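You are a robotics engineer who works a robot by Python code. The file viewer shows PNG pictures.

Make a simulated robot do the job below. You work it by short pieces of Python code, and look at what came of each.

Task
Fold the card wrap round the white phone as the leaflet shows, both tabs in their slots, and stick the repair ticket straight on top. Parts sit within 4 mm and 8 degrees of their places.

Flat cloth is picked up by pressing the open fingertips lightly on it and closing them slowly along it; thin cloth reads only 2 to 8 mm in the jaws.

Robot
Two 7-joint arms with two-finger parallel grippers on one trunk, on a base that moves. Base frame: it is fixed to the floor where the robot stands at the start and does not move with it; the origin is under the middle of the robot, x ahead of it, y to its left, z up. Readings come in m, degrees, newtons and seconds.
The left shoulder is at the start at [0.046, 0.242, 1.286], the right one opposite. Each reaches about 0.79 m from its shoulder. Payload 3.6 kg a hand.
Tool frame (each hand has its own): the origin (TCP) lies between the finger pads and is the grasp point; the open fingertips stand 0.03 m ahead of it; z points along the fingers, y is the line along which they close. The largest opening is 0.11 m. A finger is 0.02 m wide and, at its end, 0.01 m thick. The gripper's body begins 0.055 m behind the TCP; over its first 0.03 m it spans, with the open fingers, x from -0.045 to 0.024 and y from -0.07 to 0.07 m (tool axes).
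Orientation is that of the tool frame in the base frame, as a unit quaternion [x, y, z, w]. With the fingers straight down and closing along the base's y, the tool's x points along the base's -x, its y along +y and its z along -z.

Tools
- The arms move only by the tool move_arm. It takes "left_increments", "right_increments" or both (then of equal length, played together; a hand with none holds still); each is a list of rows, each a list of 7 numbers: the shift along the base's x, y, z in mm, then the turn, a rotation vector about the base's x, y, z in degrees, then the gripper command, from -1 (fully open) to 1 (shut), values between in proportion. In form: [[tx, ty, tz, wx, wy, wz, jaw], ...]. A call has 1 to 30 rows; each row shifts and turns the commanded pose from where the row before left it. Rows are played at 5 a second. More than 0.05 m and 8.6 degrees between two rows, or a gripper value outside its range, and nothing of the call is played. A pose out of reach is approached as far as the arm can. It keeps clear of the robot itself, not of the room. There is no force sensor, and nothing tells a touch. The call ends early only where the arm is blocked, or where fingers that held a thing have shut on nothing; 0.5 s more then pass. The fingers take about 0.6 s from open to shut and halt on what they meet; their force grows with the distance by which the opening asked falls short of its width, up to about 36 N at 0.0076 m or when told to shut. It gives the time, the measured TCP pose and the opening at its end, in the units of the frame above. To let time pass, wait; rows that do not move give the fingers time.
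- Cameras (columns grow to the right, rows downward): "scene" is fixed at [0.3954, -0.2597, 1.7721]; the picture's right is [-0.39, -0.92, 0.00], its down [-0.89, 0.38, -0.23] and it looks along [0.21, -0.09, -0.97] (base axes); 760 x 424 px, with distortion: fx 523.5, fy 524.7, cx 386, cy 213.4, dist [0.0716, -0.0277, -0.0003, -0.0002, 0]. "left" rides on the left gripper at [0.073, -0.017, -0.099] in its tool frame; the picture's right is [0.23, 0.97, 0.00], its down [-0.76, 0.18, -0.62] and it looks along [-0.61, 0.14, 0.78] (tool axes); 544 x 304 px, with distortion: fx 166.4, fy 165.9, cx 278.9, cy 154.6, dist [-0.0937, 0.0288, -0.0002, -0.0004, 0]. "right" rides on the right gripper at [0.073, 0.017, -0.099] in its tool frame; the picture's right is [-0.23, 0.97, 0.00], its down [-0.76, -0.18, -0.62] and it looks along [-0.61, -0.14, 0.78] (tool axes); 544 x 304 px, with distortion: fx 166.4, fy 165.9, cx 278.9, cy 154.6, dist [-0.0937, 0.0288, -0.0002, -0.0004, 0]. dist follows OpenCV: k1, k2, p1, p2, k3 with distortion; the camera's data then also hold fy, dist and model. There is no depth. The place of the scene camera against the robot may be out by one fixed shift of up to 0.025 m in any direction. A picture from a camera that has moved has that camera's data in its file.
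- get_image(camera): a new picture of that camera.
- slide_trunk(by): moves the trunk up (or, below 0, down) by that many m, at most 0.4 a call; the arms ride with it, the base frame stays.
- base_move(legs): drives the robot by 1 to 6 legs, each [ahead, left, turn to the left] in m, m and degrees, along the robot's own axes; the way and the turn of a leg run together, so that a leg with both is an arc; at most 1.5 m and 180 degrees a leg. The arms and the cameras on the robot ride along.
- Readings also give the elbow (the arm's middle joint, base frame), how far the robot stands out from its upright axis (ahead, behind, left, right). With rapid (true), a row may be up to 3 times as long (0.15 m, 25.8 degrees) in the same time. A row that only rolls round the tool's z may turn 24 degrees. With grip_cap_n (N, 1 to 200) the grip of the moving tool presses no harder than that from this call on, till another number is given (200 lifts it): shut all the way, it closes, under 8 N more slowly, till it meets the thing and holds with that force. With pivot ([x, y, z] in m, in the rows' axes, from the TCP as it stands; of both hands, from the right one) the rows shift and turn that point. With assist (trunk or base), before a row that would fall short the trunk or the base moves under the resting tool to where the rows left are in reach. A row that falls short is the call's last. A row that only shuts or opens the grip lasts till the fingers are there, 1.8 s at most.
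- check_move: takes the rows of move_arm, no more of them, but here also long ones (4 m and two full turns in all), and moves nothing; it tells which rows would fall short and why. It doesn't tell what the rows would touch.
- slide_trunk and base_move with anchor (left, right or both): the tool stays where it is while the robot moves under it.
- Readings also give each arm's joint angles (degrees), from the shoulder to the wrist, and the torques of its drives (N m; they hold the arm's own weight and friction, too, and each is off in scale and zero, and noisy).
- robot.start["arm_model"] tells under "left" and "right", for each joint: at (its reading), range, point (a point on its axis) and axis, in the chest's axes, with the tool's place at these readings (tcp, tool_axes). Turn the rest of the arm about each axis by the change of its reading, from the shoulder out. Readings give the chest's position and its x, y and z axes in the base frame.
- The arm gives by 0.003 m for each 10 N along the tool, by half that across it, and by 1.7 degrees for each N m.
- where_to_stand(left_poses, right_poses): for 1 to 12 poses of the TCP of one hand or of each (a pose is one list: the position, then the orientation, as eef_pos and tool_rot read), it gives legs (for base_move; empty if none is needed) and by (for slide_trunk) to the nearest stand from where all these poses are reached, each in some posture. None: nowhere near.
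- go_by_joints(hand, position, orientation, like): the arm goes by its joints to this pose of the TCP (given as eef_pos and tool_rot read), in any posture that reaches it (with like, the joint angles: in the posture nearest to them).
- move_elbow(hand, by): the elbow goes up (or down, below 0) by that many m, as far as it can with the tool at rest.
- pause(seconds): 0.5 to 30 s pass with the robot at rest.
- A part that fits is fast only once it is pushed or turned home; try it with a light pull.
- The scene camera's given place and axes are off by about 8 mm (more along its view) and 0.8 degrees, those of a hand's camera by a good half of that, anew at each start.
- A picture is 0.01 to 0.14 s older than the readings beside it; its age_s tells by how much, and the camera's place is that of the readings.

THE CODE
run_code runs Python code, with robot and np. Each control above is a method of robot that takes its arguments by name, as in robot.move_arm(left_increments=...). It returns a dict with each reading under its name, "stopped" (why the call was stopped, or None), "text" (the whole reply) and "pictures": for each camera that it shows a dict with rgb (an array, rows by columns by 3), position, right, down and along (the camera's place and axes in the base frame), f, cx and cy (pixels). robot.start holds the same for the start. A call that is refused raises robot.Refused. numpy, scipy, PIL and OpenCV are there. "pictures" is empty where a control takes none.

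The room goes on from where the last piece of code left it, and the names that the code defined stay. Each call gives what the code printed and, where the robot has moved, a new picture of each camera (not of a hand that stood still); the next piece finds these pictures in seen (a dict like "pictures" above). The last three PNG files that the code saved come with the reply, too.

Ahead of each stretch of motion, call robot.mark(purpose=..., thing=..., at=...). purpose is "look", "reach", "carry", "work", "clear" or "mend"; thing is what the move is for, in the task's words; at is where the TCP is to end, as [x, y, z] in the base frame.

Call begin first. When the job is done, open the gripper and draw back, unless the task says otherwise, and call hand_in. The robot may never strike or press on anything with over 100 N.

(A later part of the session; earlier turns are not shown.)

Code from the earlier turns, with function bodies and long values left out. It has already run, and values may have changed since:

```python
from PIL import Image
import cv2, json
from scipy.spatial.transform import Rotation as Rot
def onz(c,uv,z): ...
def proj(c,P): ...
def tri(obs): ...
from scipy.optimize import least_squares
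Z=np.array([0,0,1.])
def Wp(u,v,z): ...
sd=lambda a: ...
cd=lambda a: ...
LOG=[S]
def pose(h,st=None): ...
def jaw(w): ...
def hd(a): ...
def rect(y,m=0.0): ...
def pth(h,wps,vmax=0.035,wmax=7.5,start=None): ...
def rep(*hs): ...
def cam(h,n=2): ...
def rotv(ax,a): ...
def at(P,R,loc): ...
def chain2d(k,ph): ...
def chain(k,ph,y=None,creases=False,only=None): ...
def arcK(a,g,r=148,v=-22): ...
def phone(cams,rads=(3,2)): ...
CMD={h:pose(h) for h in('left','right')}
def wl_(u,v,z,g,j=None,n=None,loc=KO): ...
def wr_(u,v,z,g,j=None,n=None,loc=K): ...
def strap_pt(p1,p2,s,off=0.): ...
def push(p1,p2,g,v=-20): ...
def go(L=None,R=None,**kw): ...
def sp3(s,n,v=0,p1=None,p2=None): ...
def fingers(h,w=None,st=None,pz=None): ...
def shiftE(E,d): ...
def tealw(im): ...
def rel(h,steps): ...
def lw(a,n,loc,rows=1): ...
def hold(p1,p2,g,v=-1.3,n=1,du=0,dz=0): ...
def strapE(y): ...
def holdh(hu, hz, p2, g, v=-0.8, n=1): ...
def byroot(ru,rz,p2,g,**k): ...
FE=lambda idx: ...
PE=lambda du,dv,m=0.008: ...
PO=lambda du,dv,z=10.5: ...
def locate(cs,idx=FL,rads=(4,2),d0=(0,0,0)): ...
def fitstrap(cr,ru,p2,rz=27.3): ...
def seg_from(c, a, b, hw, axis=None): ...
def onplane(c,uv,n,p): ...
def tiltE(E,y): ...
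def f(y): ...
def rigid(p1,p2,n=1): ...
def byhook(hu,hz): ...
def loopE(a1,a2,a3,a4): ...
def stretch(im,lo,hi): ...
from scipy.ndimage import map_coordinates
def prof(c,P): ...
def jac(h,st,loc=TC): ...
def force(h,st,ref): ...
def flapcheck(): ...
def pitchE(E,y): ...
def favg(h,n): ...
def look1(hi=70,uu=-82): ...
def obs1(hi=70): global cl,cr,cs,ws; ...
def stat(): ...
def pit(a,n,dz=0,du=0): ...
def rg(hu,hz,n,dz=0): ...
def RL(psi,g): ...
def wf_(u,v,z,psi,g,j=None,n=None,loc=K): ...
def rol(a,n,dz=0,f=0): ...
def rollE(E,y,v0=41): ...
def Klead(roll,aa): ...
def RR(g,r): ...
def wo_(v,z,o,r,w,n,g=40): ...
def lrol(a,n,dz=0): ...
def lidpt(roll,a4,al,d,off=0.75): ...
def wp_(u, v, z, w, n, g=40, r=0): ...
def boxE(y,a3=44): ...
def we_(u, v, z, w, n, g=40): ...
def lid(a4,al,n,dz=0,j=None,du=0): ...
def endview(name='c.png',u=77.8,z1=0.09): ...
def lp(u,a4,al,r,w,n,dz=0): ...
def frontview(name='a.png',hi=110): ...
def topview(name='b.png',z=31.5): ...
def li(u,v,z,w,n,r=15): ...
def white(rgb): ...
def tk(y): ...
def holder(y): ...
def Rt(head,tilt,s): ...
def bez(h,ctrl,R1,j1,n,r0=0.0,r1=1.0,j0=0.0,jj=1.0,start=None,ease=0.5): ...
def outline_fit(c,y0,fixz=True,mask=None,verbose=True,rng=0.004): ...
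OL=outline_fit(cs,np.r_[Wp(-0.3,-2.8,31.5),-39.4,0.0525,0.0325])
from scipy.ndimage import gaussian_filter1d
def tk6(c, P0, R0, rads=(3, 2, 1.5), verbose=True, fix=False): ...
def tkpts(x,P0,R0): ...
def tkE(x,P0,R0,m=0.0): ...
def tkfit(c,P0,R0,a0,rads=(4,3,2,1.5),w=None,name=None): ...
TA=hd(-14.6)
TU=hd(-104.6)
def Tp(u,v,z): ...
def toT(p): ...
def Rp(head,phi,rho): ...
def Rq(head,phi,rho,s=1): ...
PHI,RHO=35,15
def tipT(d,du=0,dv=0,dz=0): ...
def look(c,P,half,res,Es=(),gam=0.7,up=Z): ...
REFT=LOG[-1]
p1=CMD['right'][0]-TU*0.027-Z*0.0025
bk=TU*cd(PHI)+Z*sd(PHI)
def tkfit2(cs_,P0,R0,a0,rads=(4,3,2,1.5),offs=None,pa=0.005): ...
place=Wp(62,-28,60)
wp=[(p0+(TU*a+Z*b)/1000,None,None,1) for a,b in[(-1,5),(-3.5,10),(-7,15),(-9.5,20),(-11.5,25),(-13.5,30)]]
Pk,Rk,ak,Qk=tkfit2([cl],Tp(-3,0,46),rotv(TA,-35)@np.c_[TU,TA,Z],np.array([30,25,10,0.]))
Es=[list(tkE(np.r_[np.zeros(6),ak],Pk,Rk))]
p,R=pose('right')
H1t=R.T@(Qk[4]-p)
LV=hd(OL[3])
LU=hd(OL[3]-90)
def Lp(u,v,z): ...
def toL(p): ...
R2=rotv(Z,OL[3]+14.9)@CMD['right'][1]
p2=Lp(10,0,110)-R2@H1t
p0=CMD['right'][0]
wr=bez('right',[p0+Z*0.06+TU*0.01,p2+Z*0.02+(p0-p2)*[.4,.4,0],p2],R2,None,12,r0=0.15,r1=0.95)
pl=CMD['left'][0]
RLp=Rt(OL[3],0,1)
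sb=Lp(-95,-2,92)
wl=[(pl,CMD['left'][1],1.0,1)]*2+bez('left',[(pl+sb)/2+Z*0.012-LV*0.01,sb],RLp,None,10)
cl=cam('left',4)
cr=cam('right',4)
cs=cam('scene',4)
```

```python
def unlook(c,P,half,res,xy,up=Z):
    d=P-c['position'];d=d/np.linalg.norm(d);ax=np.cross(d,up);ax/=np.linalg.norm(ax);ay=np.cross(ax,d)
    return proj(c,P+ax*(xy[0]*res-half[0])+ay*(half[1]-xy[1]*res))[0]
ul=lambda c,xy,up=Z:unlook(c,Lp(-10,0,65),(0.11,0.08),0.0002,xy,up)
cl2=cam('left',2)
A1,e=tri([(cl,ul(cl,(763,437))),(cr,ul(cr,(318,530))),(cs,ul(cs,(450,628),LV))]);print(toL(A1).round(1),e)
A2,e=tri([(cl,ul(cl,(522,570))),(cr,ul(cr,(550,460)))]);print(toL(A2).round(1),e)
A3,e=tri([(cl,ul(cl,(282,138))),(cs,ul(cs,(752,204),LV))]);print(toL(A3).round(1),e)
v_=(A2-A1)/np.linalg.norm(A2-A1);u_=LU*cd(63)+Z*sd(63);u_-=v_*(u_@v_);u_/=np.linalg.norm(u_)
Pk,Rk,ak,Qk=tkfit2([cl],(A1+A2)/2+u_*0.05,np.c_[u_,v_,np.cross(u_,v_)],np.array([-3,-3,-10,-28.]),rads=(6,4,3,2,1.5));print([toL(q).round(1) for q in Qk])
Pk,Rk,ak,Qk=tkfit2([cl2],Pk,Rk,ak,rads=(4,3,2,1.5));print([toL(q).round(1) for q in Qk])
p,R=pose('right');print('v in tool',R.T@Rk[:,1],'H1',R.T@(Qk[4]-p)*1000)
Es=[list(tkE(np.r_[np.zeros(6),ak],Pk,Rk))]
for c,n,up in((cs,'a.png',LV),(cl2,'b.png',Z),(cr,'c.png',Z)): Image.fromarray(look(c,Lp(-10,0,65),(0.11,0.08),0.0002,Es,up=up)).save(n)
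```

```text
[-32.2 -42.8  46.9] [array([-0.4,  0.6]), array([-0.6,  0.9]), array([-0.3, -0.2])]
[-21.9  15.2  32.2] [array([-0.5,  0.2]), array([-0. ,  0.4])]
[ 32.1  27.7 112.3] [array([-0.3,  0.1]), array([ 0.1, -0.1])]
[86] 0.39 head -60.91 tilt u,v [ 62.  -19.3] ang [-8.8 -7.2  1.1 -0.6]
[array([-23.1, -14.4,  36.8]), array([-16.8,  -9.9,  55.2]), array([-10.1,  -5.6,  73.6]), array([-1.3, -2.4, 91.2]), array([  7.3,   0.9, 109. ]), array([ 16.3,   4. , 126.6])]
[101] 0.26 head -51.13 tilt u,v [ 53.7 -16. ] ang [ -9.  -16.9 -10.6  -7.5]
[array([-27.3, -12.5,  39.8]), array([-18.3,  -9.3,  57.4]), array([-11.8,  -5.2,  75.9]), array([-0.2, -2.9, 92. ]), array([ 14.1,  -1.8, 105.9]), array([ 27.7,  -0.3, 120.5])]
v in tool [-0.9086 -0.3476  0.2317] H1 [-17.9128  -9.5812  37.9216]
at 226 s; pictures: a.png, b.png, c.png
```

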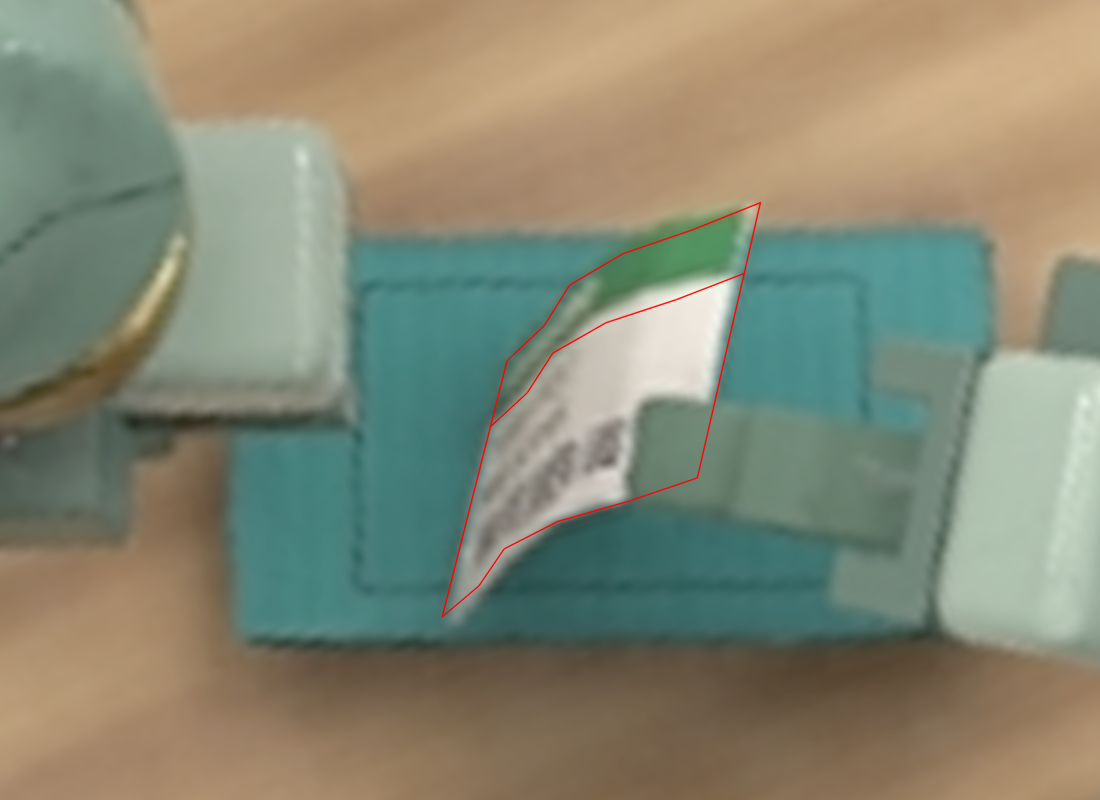

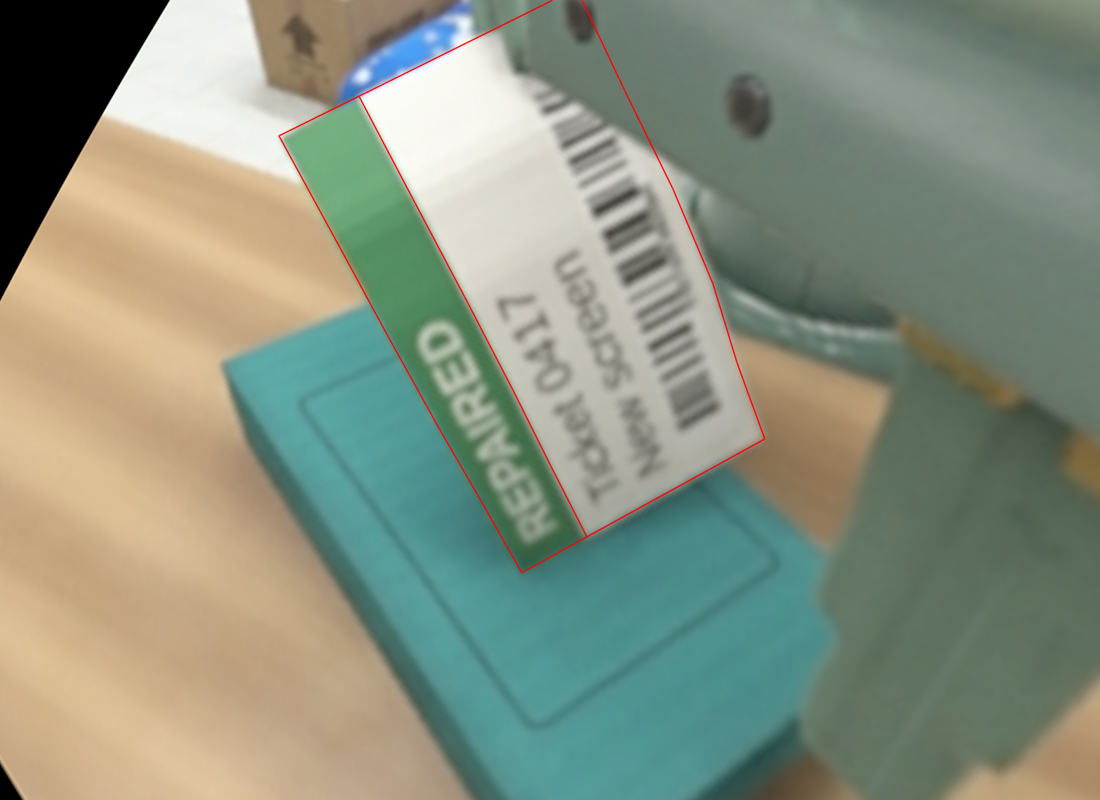

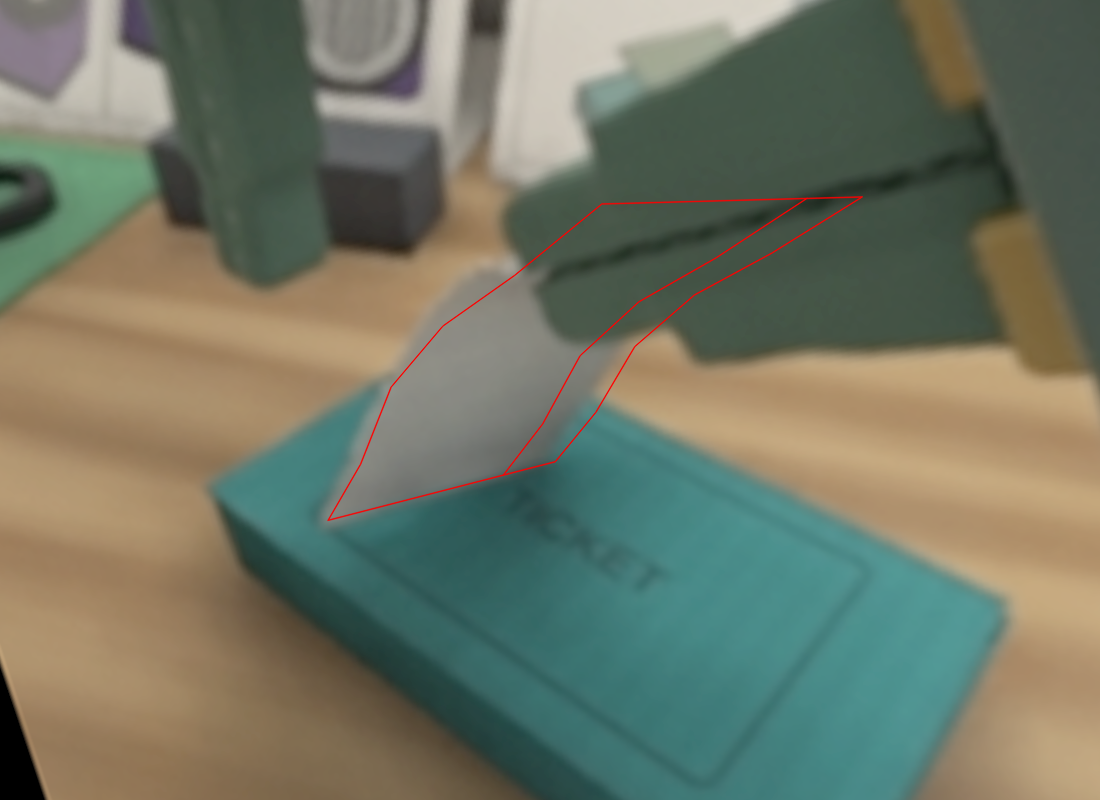

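```python
from scipy.optimize import minimize
def shape(th):
    # relative to H1 centre of the unsagged ticket (mm, lid axes). th: roll, 4 spine bends (deg, + = droop)
    a=np.array([cd(35),0,sd(35)]);Rr_=Rot.from_rotvec(-a*th[0],degrees=True).as_matrix();piv=np.array([0,-10.,0])
    Q=[a*20,np.zeros(3)];s=35
    for b in th[1:]:
        s+=b;Q.append(Q[-1]-20*np.array([cd(s),0,sd(s)]))
    Q=(np.array(Q)-piv)@Rr_.T+piv;return Q,Rr_[:,1]
def equil(k,h=None,th0=None):
    def En(th):
        Q,v=shape(th);e=((Q[:-1,2]+Q[1:,2])/2).mean()+0.5*(k[0]*np.radians(th[0])**2+k[1]*(np.radians(th[1:])**2).sum())
        if h is not None:
            z=np.r_[Q[2:,2]+30*v[2],Q[2:,2]-30*v[2]]+h;e+=2*(np.minimum(z,0)**2).sum()
        return e
    return minimize(En,np.array([15,20,10,3,1.]) if th0 is None else th0,method='BFGS').x
p,R=pose('right');H=toL(p+R@H1t);print('H1',H.round(1))
def res(x):
    Q,v=shape(equil(x[:2]));Q=Q+H+x[2:5]
    return np.r_[Q[-1]-30*v-toL(A1),Q[-1]+30*v-toL(A2),Q[0]+30*v-toL(A3),0.5*x[2:5]]
s=least_squares(res,[25,25,0.1,0.1,0.1],diff_step=0.03);print(s.x.round(1),s.fun.round(1));kk=s.x[:2];th=equil(kk);print(th.round(1))
LAY=[]
for h in[80,75,70,65,60,55,50,45,40,35,30,25,20,15,10,6]:
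    th=equil(kk,h,th);Q,v=shape(th);c_=Q[-1]+30*v;LAY.append([h,-50-c_[0],30-c_[1]]);print(h,th.round(),c_.round(1),np.round(LAY[-1][1:],1))
LAY=np.array(LAY)
# outline as each hand camera sees it
def tmask(c,Qs,v,grow=5):
    m=c['mask'].astype(np.uint8).copy() if 'mask' in c else np.zeros(c['rgb'].shape[:2],np.uint8);t=m*0
    cv2.fillConvexPoly(t,cv2.convexHull(proj(c,[q+s*v*.03 for q in Qs for s in(-1,1)]).astype(np.int32)),1);return (m|cv2.dilate(t,np.ones((grow,grow),np.uint8)))>0
for c in(cl,cr):
    m=tmask(c,Qk,Rk[:,1]);outline_fit(c,OL,False,m);outline_fit(c,OL,None,m)
```

```text
H1 [  7.1   0.6 111.7]
[12.8 42.5  0.9 -1.3 -0.1] [-0.3  1.   0.4  0.4 -0.1 -0.7 -0.4 -0.5  0.3  0.5 -0.7 -0. ]
[18.7 19.4  9.2  3.7  0.9]
80 [19. 19.  9.  4.  1.] [-29.5  15.9 -80. ] [-20.5  14.1]
75 [13. 17.  7.  2. -0.] [-36.7  21.5 -75. ] [-13.3   8.5]
70 [ 9. 15.  6.  1. -1.] [-42.8  25.3 -70. ] [-7.2  4.7]
65 [ 5. 13.  4. -0. -2.] [-48.2  27.9 -65.1] [-1.8  2.1]
60 [ 2. 12.  3. -1. -3.] [-53.2  29.5 -60.1] [3.2 0.5]
55 [ 0. 10.  1. -3. -3.] [-58.   30.  -55.1] [8. 0.]
50 [ 0.  8. -0. -4. -4.] [-62.2  30.  -50.1] [12.2  0. ]
45 [ 0.  5. -2. -6. -5.] [-65.7  30.  -45.1] [15.7 -0. ]
40 [ 0.  3. -4. -7. -6.] [-68.6  30.  -40.1] [18.6 -0. ]
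35 [ 0.  2. -6. -9. -7.] [-71.   30.  -35.1] [21. -0.]
30 [  0.  -0.  -7. -10.  -8.] [-73.   30.  -30.1] [23. -0.]
25 [  0.  -2.  -9. -11.  -8.] [-74.5  30.  -25.1] [24.5 -0. ]
20 [  0.  -4. -10. -12.  -8.] [-75.8  30.  -20.1] [25.8 -0. ]
15 [  0.  -9. -12. -11.  -4.] [-77.3  30.  -15. ] [27.3 -0. ]
10 [  0. -14. -13.  -8.  -0.] [-78.4  30.  -10. ] [28.4 -0. ]
6 [  0. -19. -14.  -2.   0.] [-79.3  30.   -6. ] [29.3 -0. ]
[ 4 25 12  5] 0.14 [ 0.2  -1.81 31.89] -39.58 [105.   64.6]
[ 4 25 12  5] 0.16 [ 0.4  -1.92 31.5 ] -39.56 [105.   64.6]
[23 16  0 15] 0.1 [-1.88 -3.3  31.26] -39.46 [105.   64.6]
[23 16  0 15] 0.11 [-1.83 -3.47 31.5 ] -39.49 [105.   64.6]
at 226 s; pictures: none, as the robot has not moved
```

```python
OFF=np.array([-2,-0.7,1.6]);RH=CMD['right'][1].copy()
def H1cmd(u,v,h): return Lp(*(np.array([u,v,31.5+h])-OFF))-RH@H1t
robot.mark(purpose='carry',thing='repair ticket',at=[float(x) for x in H1cmd(28.5,0,10)])
go(R=pth('right',[(H1cmd(6,0.3,85),None,None,1),(H1cmd(-1,4,87),None,None,1),(H1cmd(-10,8.6,87),None,None,1),(H1cmd(-17,12.3,85.5),None,None,1),(H1cmd(-20.5,14.1,83),None,None,1)]));rep('right')
def modelE(th,H):
    Q,v=shape(th);Q=[Lp(*(q+H)) for q in Q];v=np.c_[LU,LV,Z]@v
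    return [(a+v*t,b+v*t) for t in(-.03,.0142,.03) for a,b in zip(Q[:-1],Q[1:])]+[(q-v*.03,q+v*.03) for q in(Q[0],Q[-1])]
def edgefit(cs_,E,x0,sig,rads=(4,3,2,1.5),skip=()):
    x=np.array(x0,float)
    for rad in rads:
        OB=[]
        for c in cs_:
            ob=[];I=c['rgb'].astype(np.float32)
            for i,(a,b) in enumerate(E(x)):
                if i in skip: continue
                for t in np.linspace(0.08,0.92,max(4,int(np.linalg.norm(b-a)/.004))):
                    P=a+(b-a)*t;uv=proj(c,P)[0]
                    if not(6<uv[0]<I.shape[1]-6 and 6<uv[1]<I.shape[0]-6): continue
                    if 'mask' in c and c['mask'][int(uv[1]),int(uv[0])]: continue
                    tg=proj(c,P+(b-a)*1e-3)[0]-uv;nn=np.array([tg[1],-tg[0]]);nn/=np.linalg.norm(nn)
                    s=np.arange(-rad-2,rad+2.01,.1);pr=np.array([map_coordinates(I[...,k],[uv[1]+s*nn[1],uv[0]+s*nn[0]],order=1) for k in range(3)])
                    g=np.linalg.norm(gaussian_filter1d(np.gradient(pr,.1,axis=1),6,axis=1),axis=0)[20:-20];k=g.argmax()
                    if g[k]>8 and 1<k<len(g)-2: ob.append(np.r_[i,t,uv+s[20+k]*nn,nn])
            OB.append(np.array(ob).reshape(-1,6))
        def f(x):
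            r=[];EE=np.array(E(x))
            for c,ob in zip(cs_,OB):
                e=EE[ob[:,0].astype(int)];r.append(((proj(c,e[:,0]+ob[:,1:2]*(e[:,1]-e[:,0]))-ob[:,2:4])*ob[:,4:6]).sum(1))
            return np.r_[np.concatenate(r),0.3*(x-x0)/np.array(sig)]
        s_=least_squares(f,x,loss='soft_l1',f_scale=.3);x=s_.x
    print([len(o) for o in OB],np.sqrt(np.mean(s_.fun**2)).round(2),x.round(1));return x
def measure(hover=False,cen=(-20,0,60)):
    global cl,cr,cs
    cl=cam('left',4);cr=cam('right',4);cs=cam('scene',4)
    p,R=pose('right');H=toL(p+R@H1t)+[0.9,-1.3,-0.1];th=equil(kk,H[2]-31.5);print('pred',th.round(1),H.round(1))
    x=edgefit([cl],lambda x:modelE(x[:5],x[5:]),np.r_[th,H+[.8,1,0]],[2,2,1,1,1,1,1,1],skip=(0,1,15))
    Q,v=shape(x[:5]);print('corners (left cam)',(Q[-1]+x[5:]+30*v).round(1),(Q[-1]+x[5:]-30*v).round(1))
    m=tmask(cl,[Lp(*(q+x[5:])) for q in Q],np.c_[LU,LV,Z]@v,3)
    for c,n,up in((cs,'a.png',LV),(cl,'b.png',Z),(cr,'c.png',Z)): Image.fromarray(look(c,Lp(*cen),(0.10,0.07),0.0002,[modelE(x[:5],x[5:])],up=up)).save(n)
    return x
x=measure()
```

```text
right t 227.3 W [  7.7 -18.7 134.8] tip [-16.  -10.8 118.2] err [-1.  -1.1  1.5] [0.2 0.  0.3] w 0.0002 
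   q [28.7, 33.6, -69.3, 118.9, 18.4, -52.4, 130.1] tau [5.6, 1.11, 3.67, 5.28, -0.48, 0.56, 0.06]
pred [18.7 19.4  9.2  3.7  0.9] [-18.7  12.3 114.4]
[54] 0.6 [ 16.2  11.8   9.4  17.7   1.8 -18.1  14.1 114.8]
corners (left cam) [-47.8  32.2  37. ] [-57.4 -25.4  50.7]
at 227 s; pictures: scene, right, a.png, b.png, c.png
```

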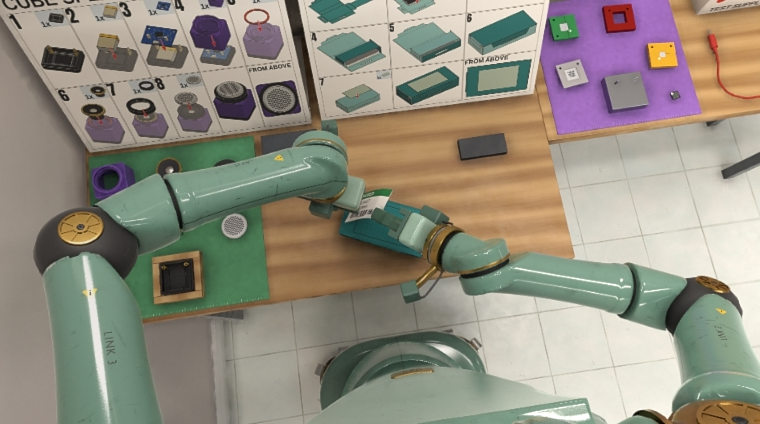

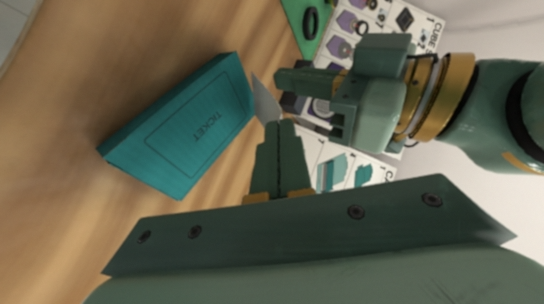

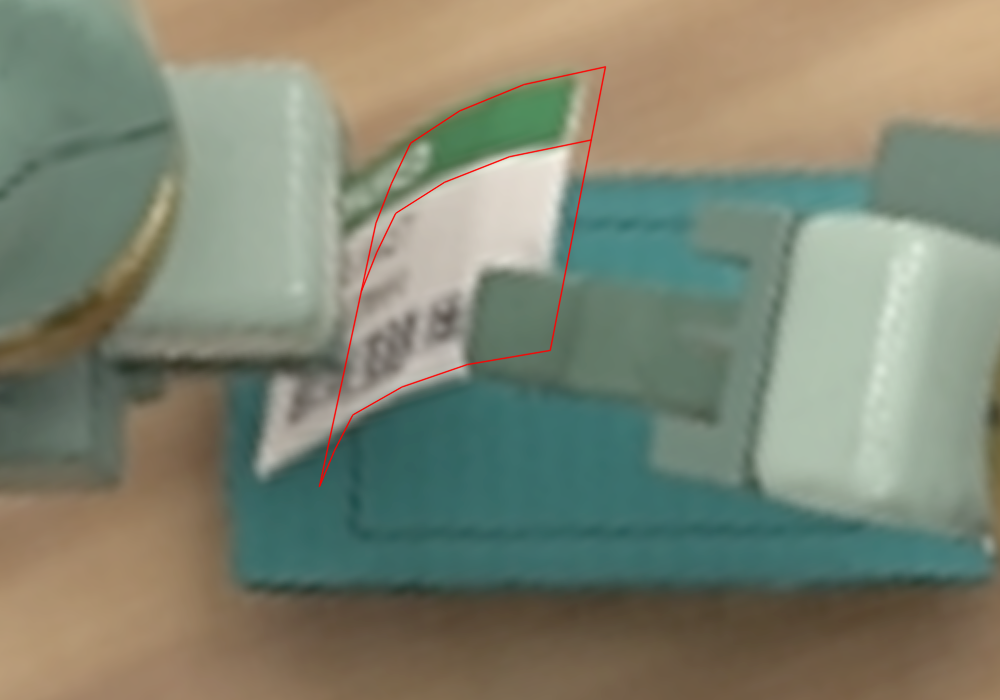

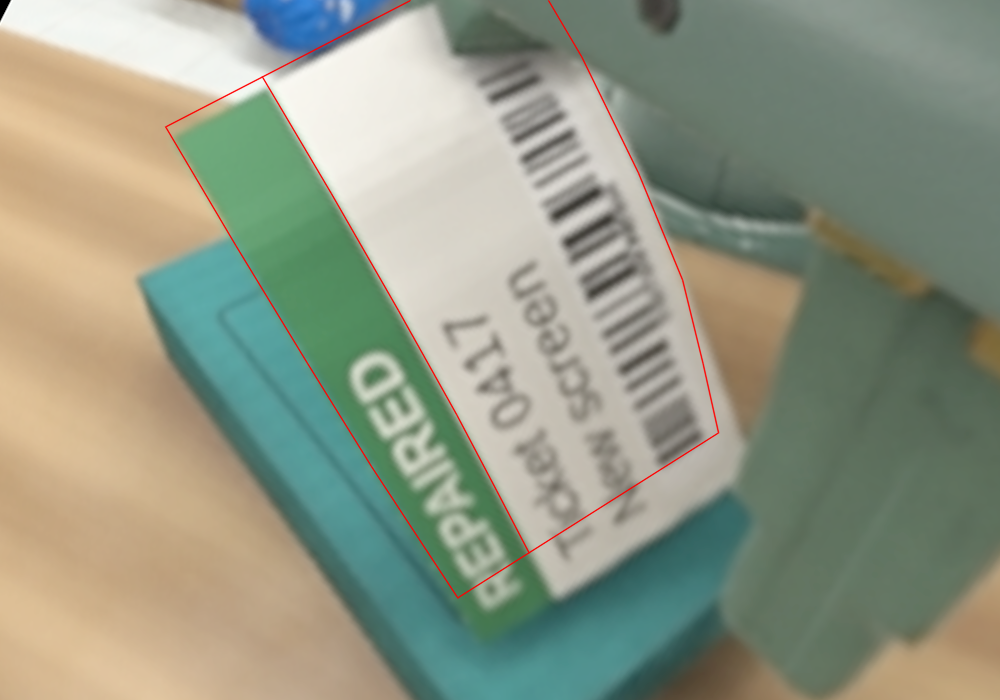

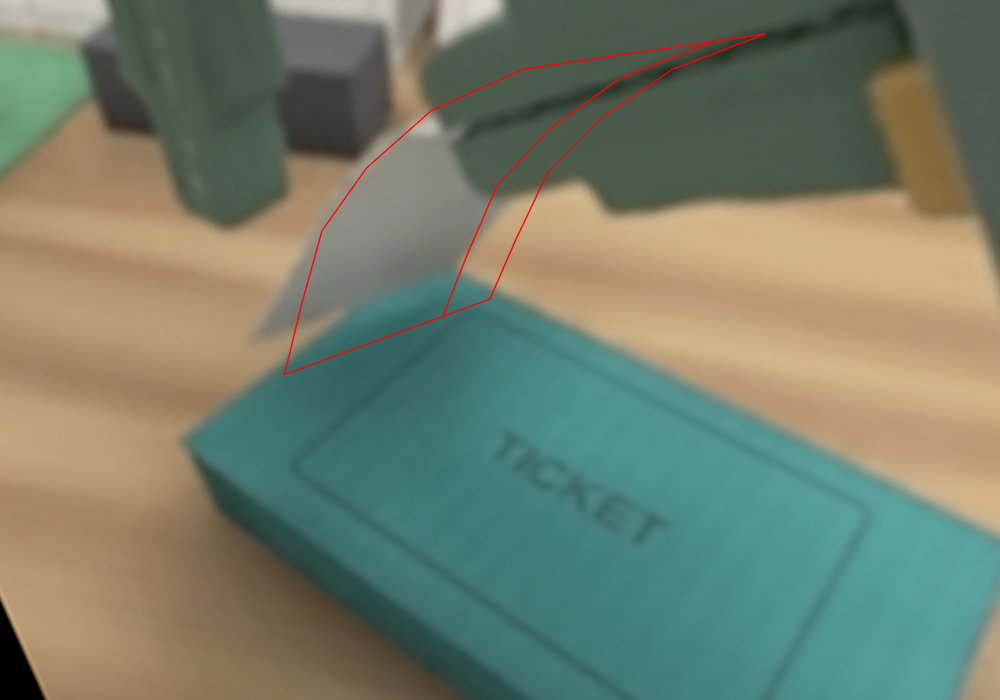

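```python
ul=lambda c,xy,up=Z:unlook(c,Lp(-20,0,60),(0.10,0.07),0.0002,xy,up)
B1,e=tri([(cr,ul(cr,(247,345))),(cs,ul(cs,(256,479),LV))]);print(toL(B1).round(1),e)
B3,e=tri([(cl,ul(cl,(177,137))),(cs,ul(cs,(584,73),LV))]);print(toL(B3).round(1),e)
def shape2(x):
    # x: roll, 4 bends, H(3), in-plane turn, pitch of held strip
    Q,v=shape(x[:5]);n=np.array([-sd(35),0,cd(35)]);piv=np.array([11.,-21,7.7])
    M=Rot.from_rotvec(n*x[8],degrees=True).as_matrix()@Rot.from_rotvec([0,-x[9],0],degrees=True).as_matrix()
    return (Q-piv)@M.T+piv+x[5:8],M@v
def modelE2(x):
    Q,v=shape2(x);Q=[Lp(*q) for q in Q];v=np.c_[LU,LV,Z]@v
    return [(a+v*t,b+v*t) for t in(-.03,.0142,.03) for a,b in zip(Q[:-1],Q[1:])]+[(q-v*.03,q+v*.03) for q in(Q[0],Q[-1])]
def shifted(c,d):
    c=dict(c);c['position']=c['position']-(LU*d[0]+LV*d[1]+Z*d[2])/1000;return c
SL=lambda c:shifted(c,(.75,1.05,.4));SR=lambda c:shifted(c,(-1.35,-.45,-.25))
pts=[(SR(cr),ul(cr,(247,345)),5,-30),(cs,ul(cs,(256,479),LV),5,-30),(SL(cl),ul(cl,(177,137)),0,30),(cs,ul(cs,(584,73),LV),0,30),(SL(cl),ul(cl,(483,648)),5,30),(SL(cl),ul(cl,(555,603)),5,14.2),(SL(cl),ul(cl,(268,88)),0,14.2)]
p,R=pose('right');H=toL(p+R@H1t)+[0.9,-1.3,-0.1]
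x0=np.r_[15,12,6,3,1,H,0,0];sig=np.array([10,8,4,2,1,3,3,2,8,8.])
def f(x):
    Q,v=shape2(x);return np.r_[np.concatenate([proj(c,Lp(*(Q[i]+v*t)))[0]-uv for c,uv,i,t in pts]),0.3*(x-x0)/sig]
s=least_squares(f,x0);print(H.round(1),s.x.round(1),s.fun[:14].round(1))
x=edgefit([SL(cl),SR(cr)],modelE2,s.x,sig/3,rads=(2.5,2,1.5),skip=(0,1,15))
Q,v=shape2(x);print('corners',(Q[-1]+30*v).round(1),(Q[-1]-30*v).round(1),v.round(3))
cl2=cam('left',2);print(np.abs(cl2['rgb'].astype(float)-cl['rgb'])[100:200,300:450].mean())
for c,n,up in((cs,'a.png',LV),(SL(cl2),'b.png',Z),(SR(cr),'c.png',Z)): Image.fromarray(look(c,Lp(-20,0,80),(0.08,0.06),0.00016,[modelE2(x)],up=up)).save(n)
```

```text
[-70.3 -23.9  50.7] [array([0. , 0.2]), array([-0.1,  0.1])]
[  0.9  41.8 117. ] [array([-1.1,  0.5]), array([ 0.2, -0.2])]
[-18.7  12.3 114.4] [ 15.6   8.9   4.6   2.7   1.  -20.7  12.8 113.    1.4   6.2] [ 0.2 -0.3  0.5  0.1  0.8 -0.5  0.3  0.1  0.1 -0.4 -0.1  0.4 -1.   0.4]
[57, 29] 0.36 [ 14.9   9.3   7.2   2.7   0.8 -20.5  12.9 113.    1.2   4.2]
corners [-59.8  34.   38.6] [-68.6 -23.9  51.2] [ 0.147  0.966 -0.211]
1.692
at 227 s; pictures: a.png, b.png, c.png
```

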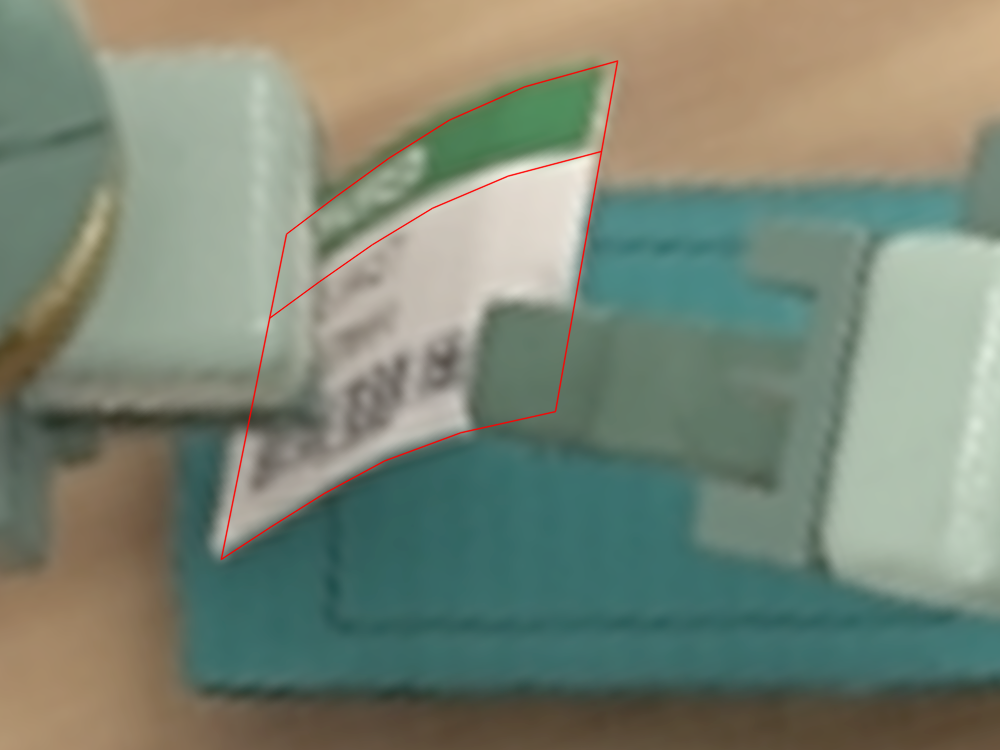

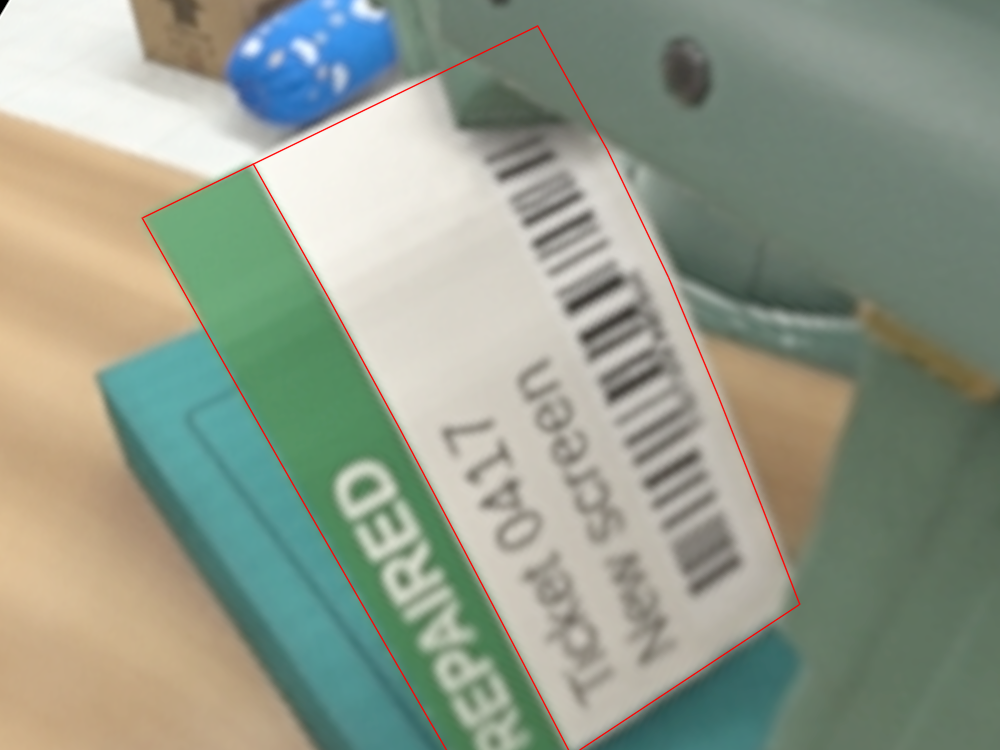

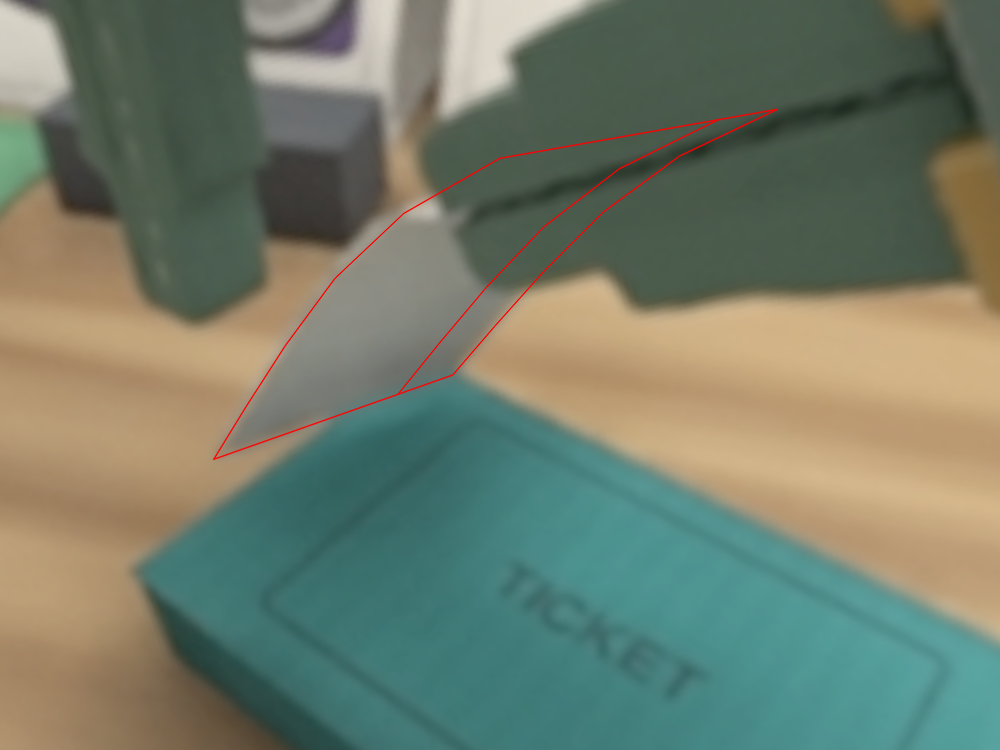

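```python
tgt=(Q[-1]+30*v)-x[5:8]
def res(k):
    Q_,v_=shape(equil(k));return Q_[-1]+30*v_-tgt
s=least_squares(res,[18,60],diff_step=0.03);kk=s.x;th=equil(kk);print(kk,s.fun.round(1),th.round(1))
LAY=[]
for h in[74,70,65,60,55,50,45,40,35,30,25,20,15,10,6]:
    th=equil(kk,h,th);Q_,v_=shape(th);c_=Q_[-1]+30*v_;LAY.append([h,-50-c_[0],30-c_[1]]);print(h,th.round(),np.round(LAY[-1][1:],1))
LAY=np.array(LAY)[::-1]
lay=lambda h:(np.interp(h,LAY[:,0],LAY[:,1]),np.interp(h,LAY[:,0],LAY[:,2]),h)
OFF=np.array([-1.3,-0.3,0.6])
u0,v0,_=lay(74)
go(R=pth('right',[(H1cmd(-16,12.3,81),None,None,1),(H1cmd(u0-0.5,v0,76.5),None,None,1)]+[(H1cmd(*lay(h)),None,None,1) for h in(71,66,61,56,51,46)]));rep('right')
def measure(cen=(-10,0,50)):
    global cl,cr,cs
    cl=cam('left',4);cr=cam('right',4);cs=cam('scene',4)
    p,R=pose('right');H=toL(p+R@H1t)+[-0.9,-0.7,-1.5];th=equil(kk,H[2]-31.5);print('pred',th.round(1),H.round(1))
    x=edgefit([SL(cl),SR(cr)],modelE2,np.r_[th,H,1,0],sig/3,rads=(5,4,3,2,1.5),skip=(0,1,15))
    Q,v=shape2(x);print('corners',(Q[-1]+30*v).round(1),(Q[-1]-30*v).round(1),'held end',Q[0].round(1))
    for c,n,up in((cs,'a.png',LV),(SL(cl),'b.png',Z),(SR(cr),'c.png',Z)): Image.fromarray(look(c,Lp(*cen),(0.09,0.06),0.00017,[modelE2(x)],up=up)).save(n)
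    return x
x=measure()
```

```text
[20.9651 73.9594] [ 0.2 -0.2  0.4] [15.5 13.9  7.1  3.   0.7]
74 [15. 14.  7.  3.  1.] [-10.9   9.1]
70 [12. 12.  6.  2.  0.] [-6.2  5.9]
65 [ 8. 11.  5.  1. -0.] [-1.   3.1]
60 [ 4.  9.  3.  0. -1.] [3.8 1.3]
55 [ 1.  7.  2. -1. -2.] [8.2 0.2]
50 [ 0.  5.  0. -2. -2.] [12.3  0. ]
45 [ 0.  3. -1. -4. -3.] [15.9 -0. ]
40 [ 0.  1. -3. -5. -4.] [18.9 -0. ]
35 [ 0. -1. -5. -6. -5.] [21.4 -0. ]
30 [ 0. -3. -6. -7. -5.] [23.5 -0. ]
25 [ 0. -5. -8. -8. -6.] [25.1 -0. ]
20 [  0.  -7. -10.  -9.  -6.] [26.3 -0. ]
15 [  0. -10. -11.  -9.  -5.] [27.4 -0. ]
10 [  0. -14. -13.  -8.  -0.] [28.5 -0. ]
6 [ -0. -20. -13.  -3.   0.] [29.3  0. ]
right t 229.2 W [ 42.2 -33.2 100.2] tip [ 18.4 -25.3  83.7] err [-1.2 -0.5  2.9] [0.2 0.2 0.5] w 0.0002 
   q [22.2, 38.1, -69.7, 118.3, 8.8, -44.5, 130.9] tau [4.65, 1.91, 3.43, 5.17, -0.45, 0.66, 0.04]
pred [ 0.1  3.9 -0.8 -3.  -2.8] [14.1 -1.  78.5]
[68, 35] 0.55 [ 8.4  3.9 -5.2 -3.2  0.3 13.1 -1.5 76.3  0.6  2.4]
corners [-48.2  27.5  24.2] [-53.  -31.9  31.5] held end [30.  -1.5 86.7]
at 229 s; pictures: scene, right, a.png, b.png, c.png
```

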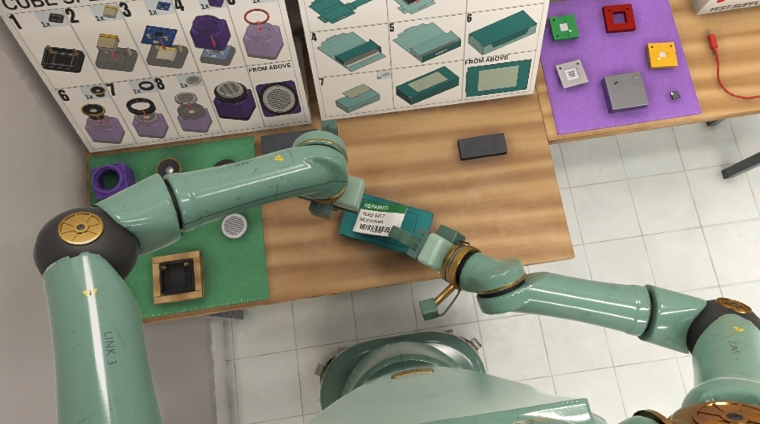

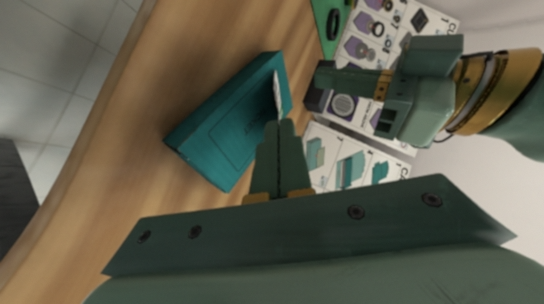

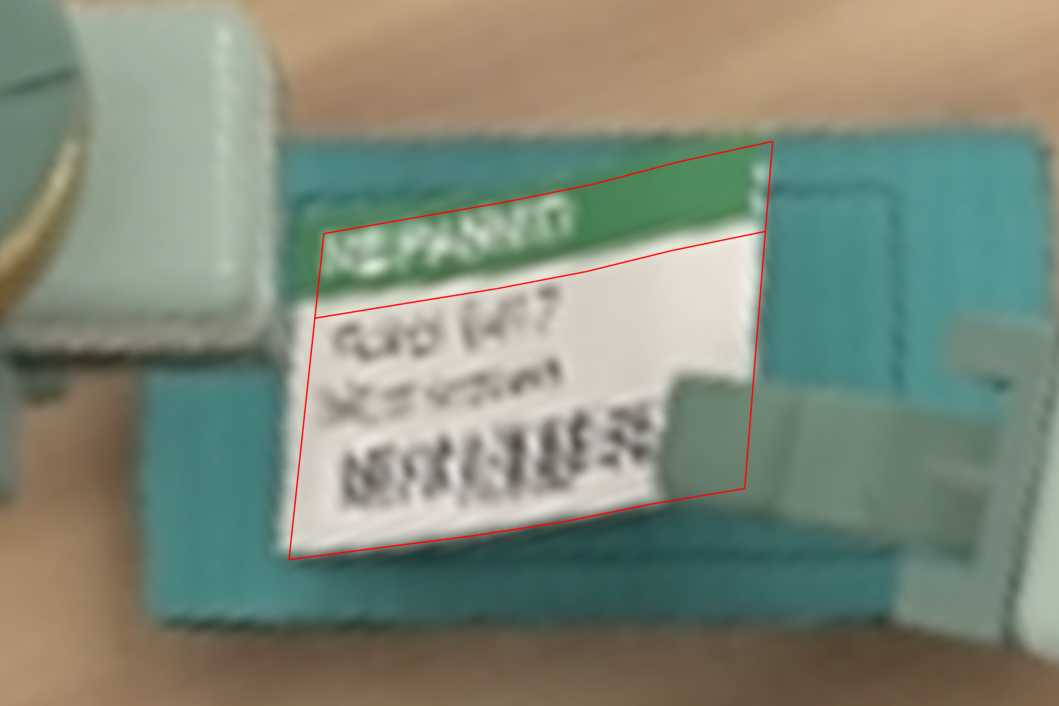

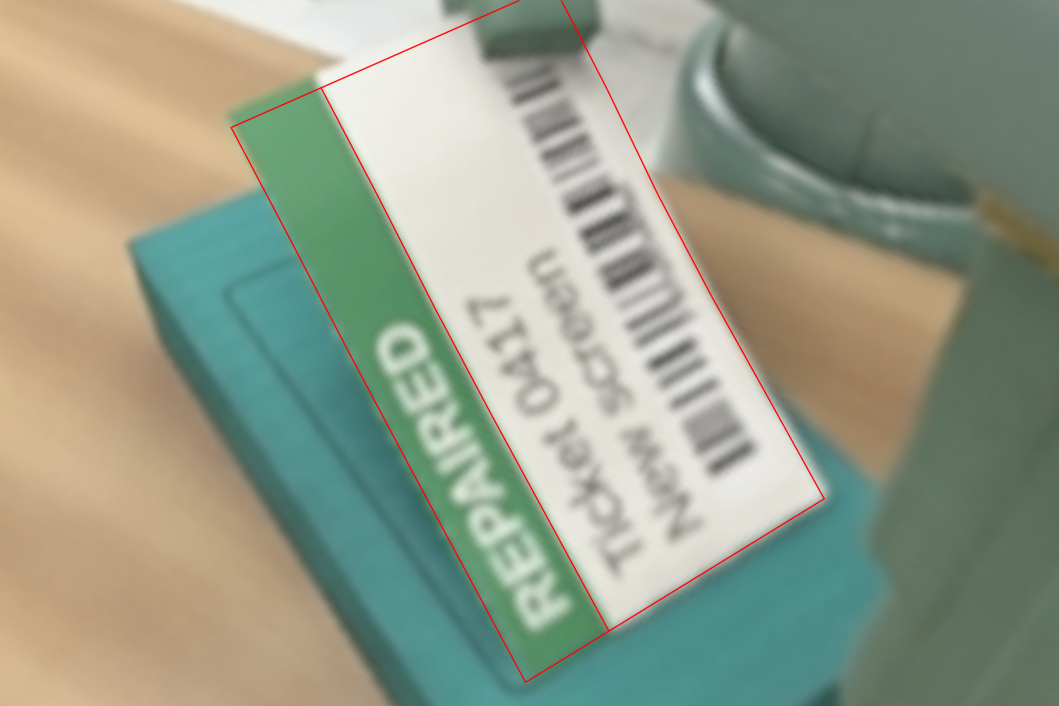

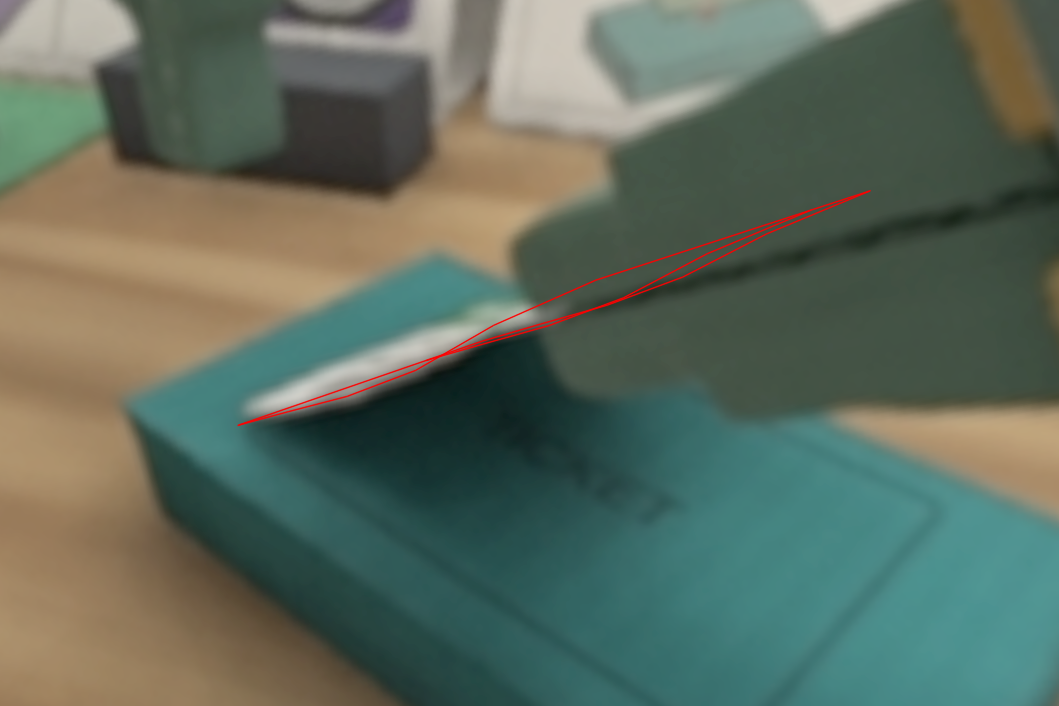

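```python
ul=lambda c,xy,up=Z:unlook(c,Lp(-10,0,50),(0.09,0.06),0.00017,xy,up)
l_,r_=SL(cl),SR(cr)
P_,e=tri([(l_,ul(l_,(828,495))),(r_,ul(r_,(240,412))),(cs,ul(cs,(277,552),LV))]);print('near',toL(P_).round(1),e)
print('far',toL(onz(l_,ul(l_,(526,682)),0.8318)[0]).round(1),'near on lid',toL(onz(l_,ul(l_,(828,495)),0.8318)[0]).round(1))
P_,e=tri([(l_,ul(l_,(226,115))),(cs,ul(cs,(765,122),LV))]);print('held far',toL(P_).round(1),e)
p,R=pose('right');H=toL(p+R@H1t)+[-0.9,-0.7,-1.5]
x=edgefit([l_,cs],modelE2,np.r_[3,1,-1,-3,-2,H,2,0],sig/3,rads=(3,2,1.5),skip=())
Q,v=shape2(x);print('corners',(Q[-1]+30*v).round(1),(Q[-1]-30*v).round(1),'held end',Q[0].round(1),v)
for c,n,up in((cs,'a.png',LV),(l_,'b.png',Z),(r_,'c.png',Z)): Image.fromarray(look(c,Lp(-10,0,50),(0.09,0.06),0.00017,[modelE2(x)],up=up)).save(n)
```

```text
near [-54.1 -31.   33.7] [array([-0.1, -0.4]), array([ 0.4, -0.5]), array([0.4, 0.1])]
far [-51.2  29.4  31.8] near on lid [-53.1 -32.7  31.8]
held far [31.1 29.7 86.9] [array([ 1.2, -0.5]), array([-0.3,  0.4])]
[88, 75] 0.39 [ 5.   1.1 -3.  -5.1 -2.2 12.8 -0.7 78.5  0.4  3.1]
corners [-51.1  29.   30.4] [-54.  -30.8  34.8] held end [29.4 -0.7 89.5] [ 0.048   0.9962 -0.0733]
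at 229 s; pictures: a.png, b.png, c.png
```

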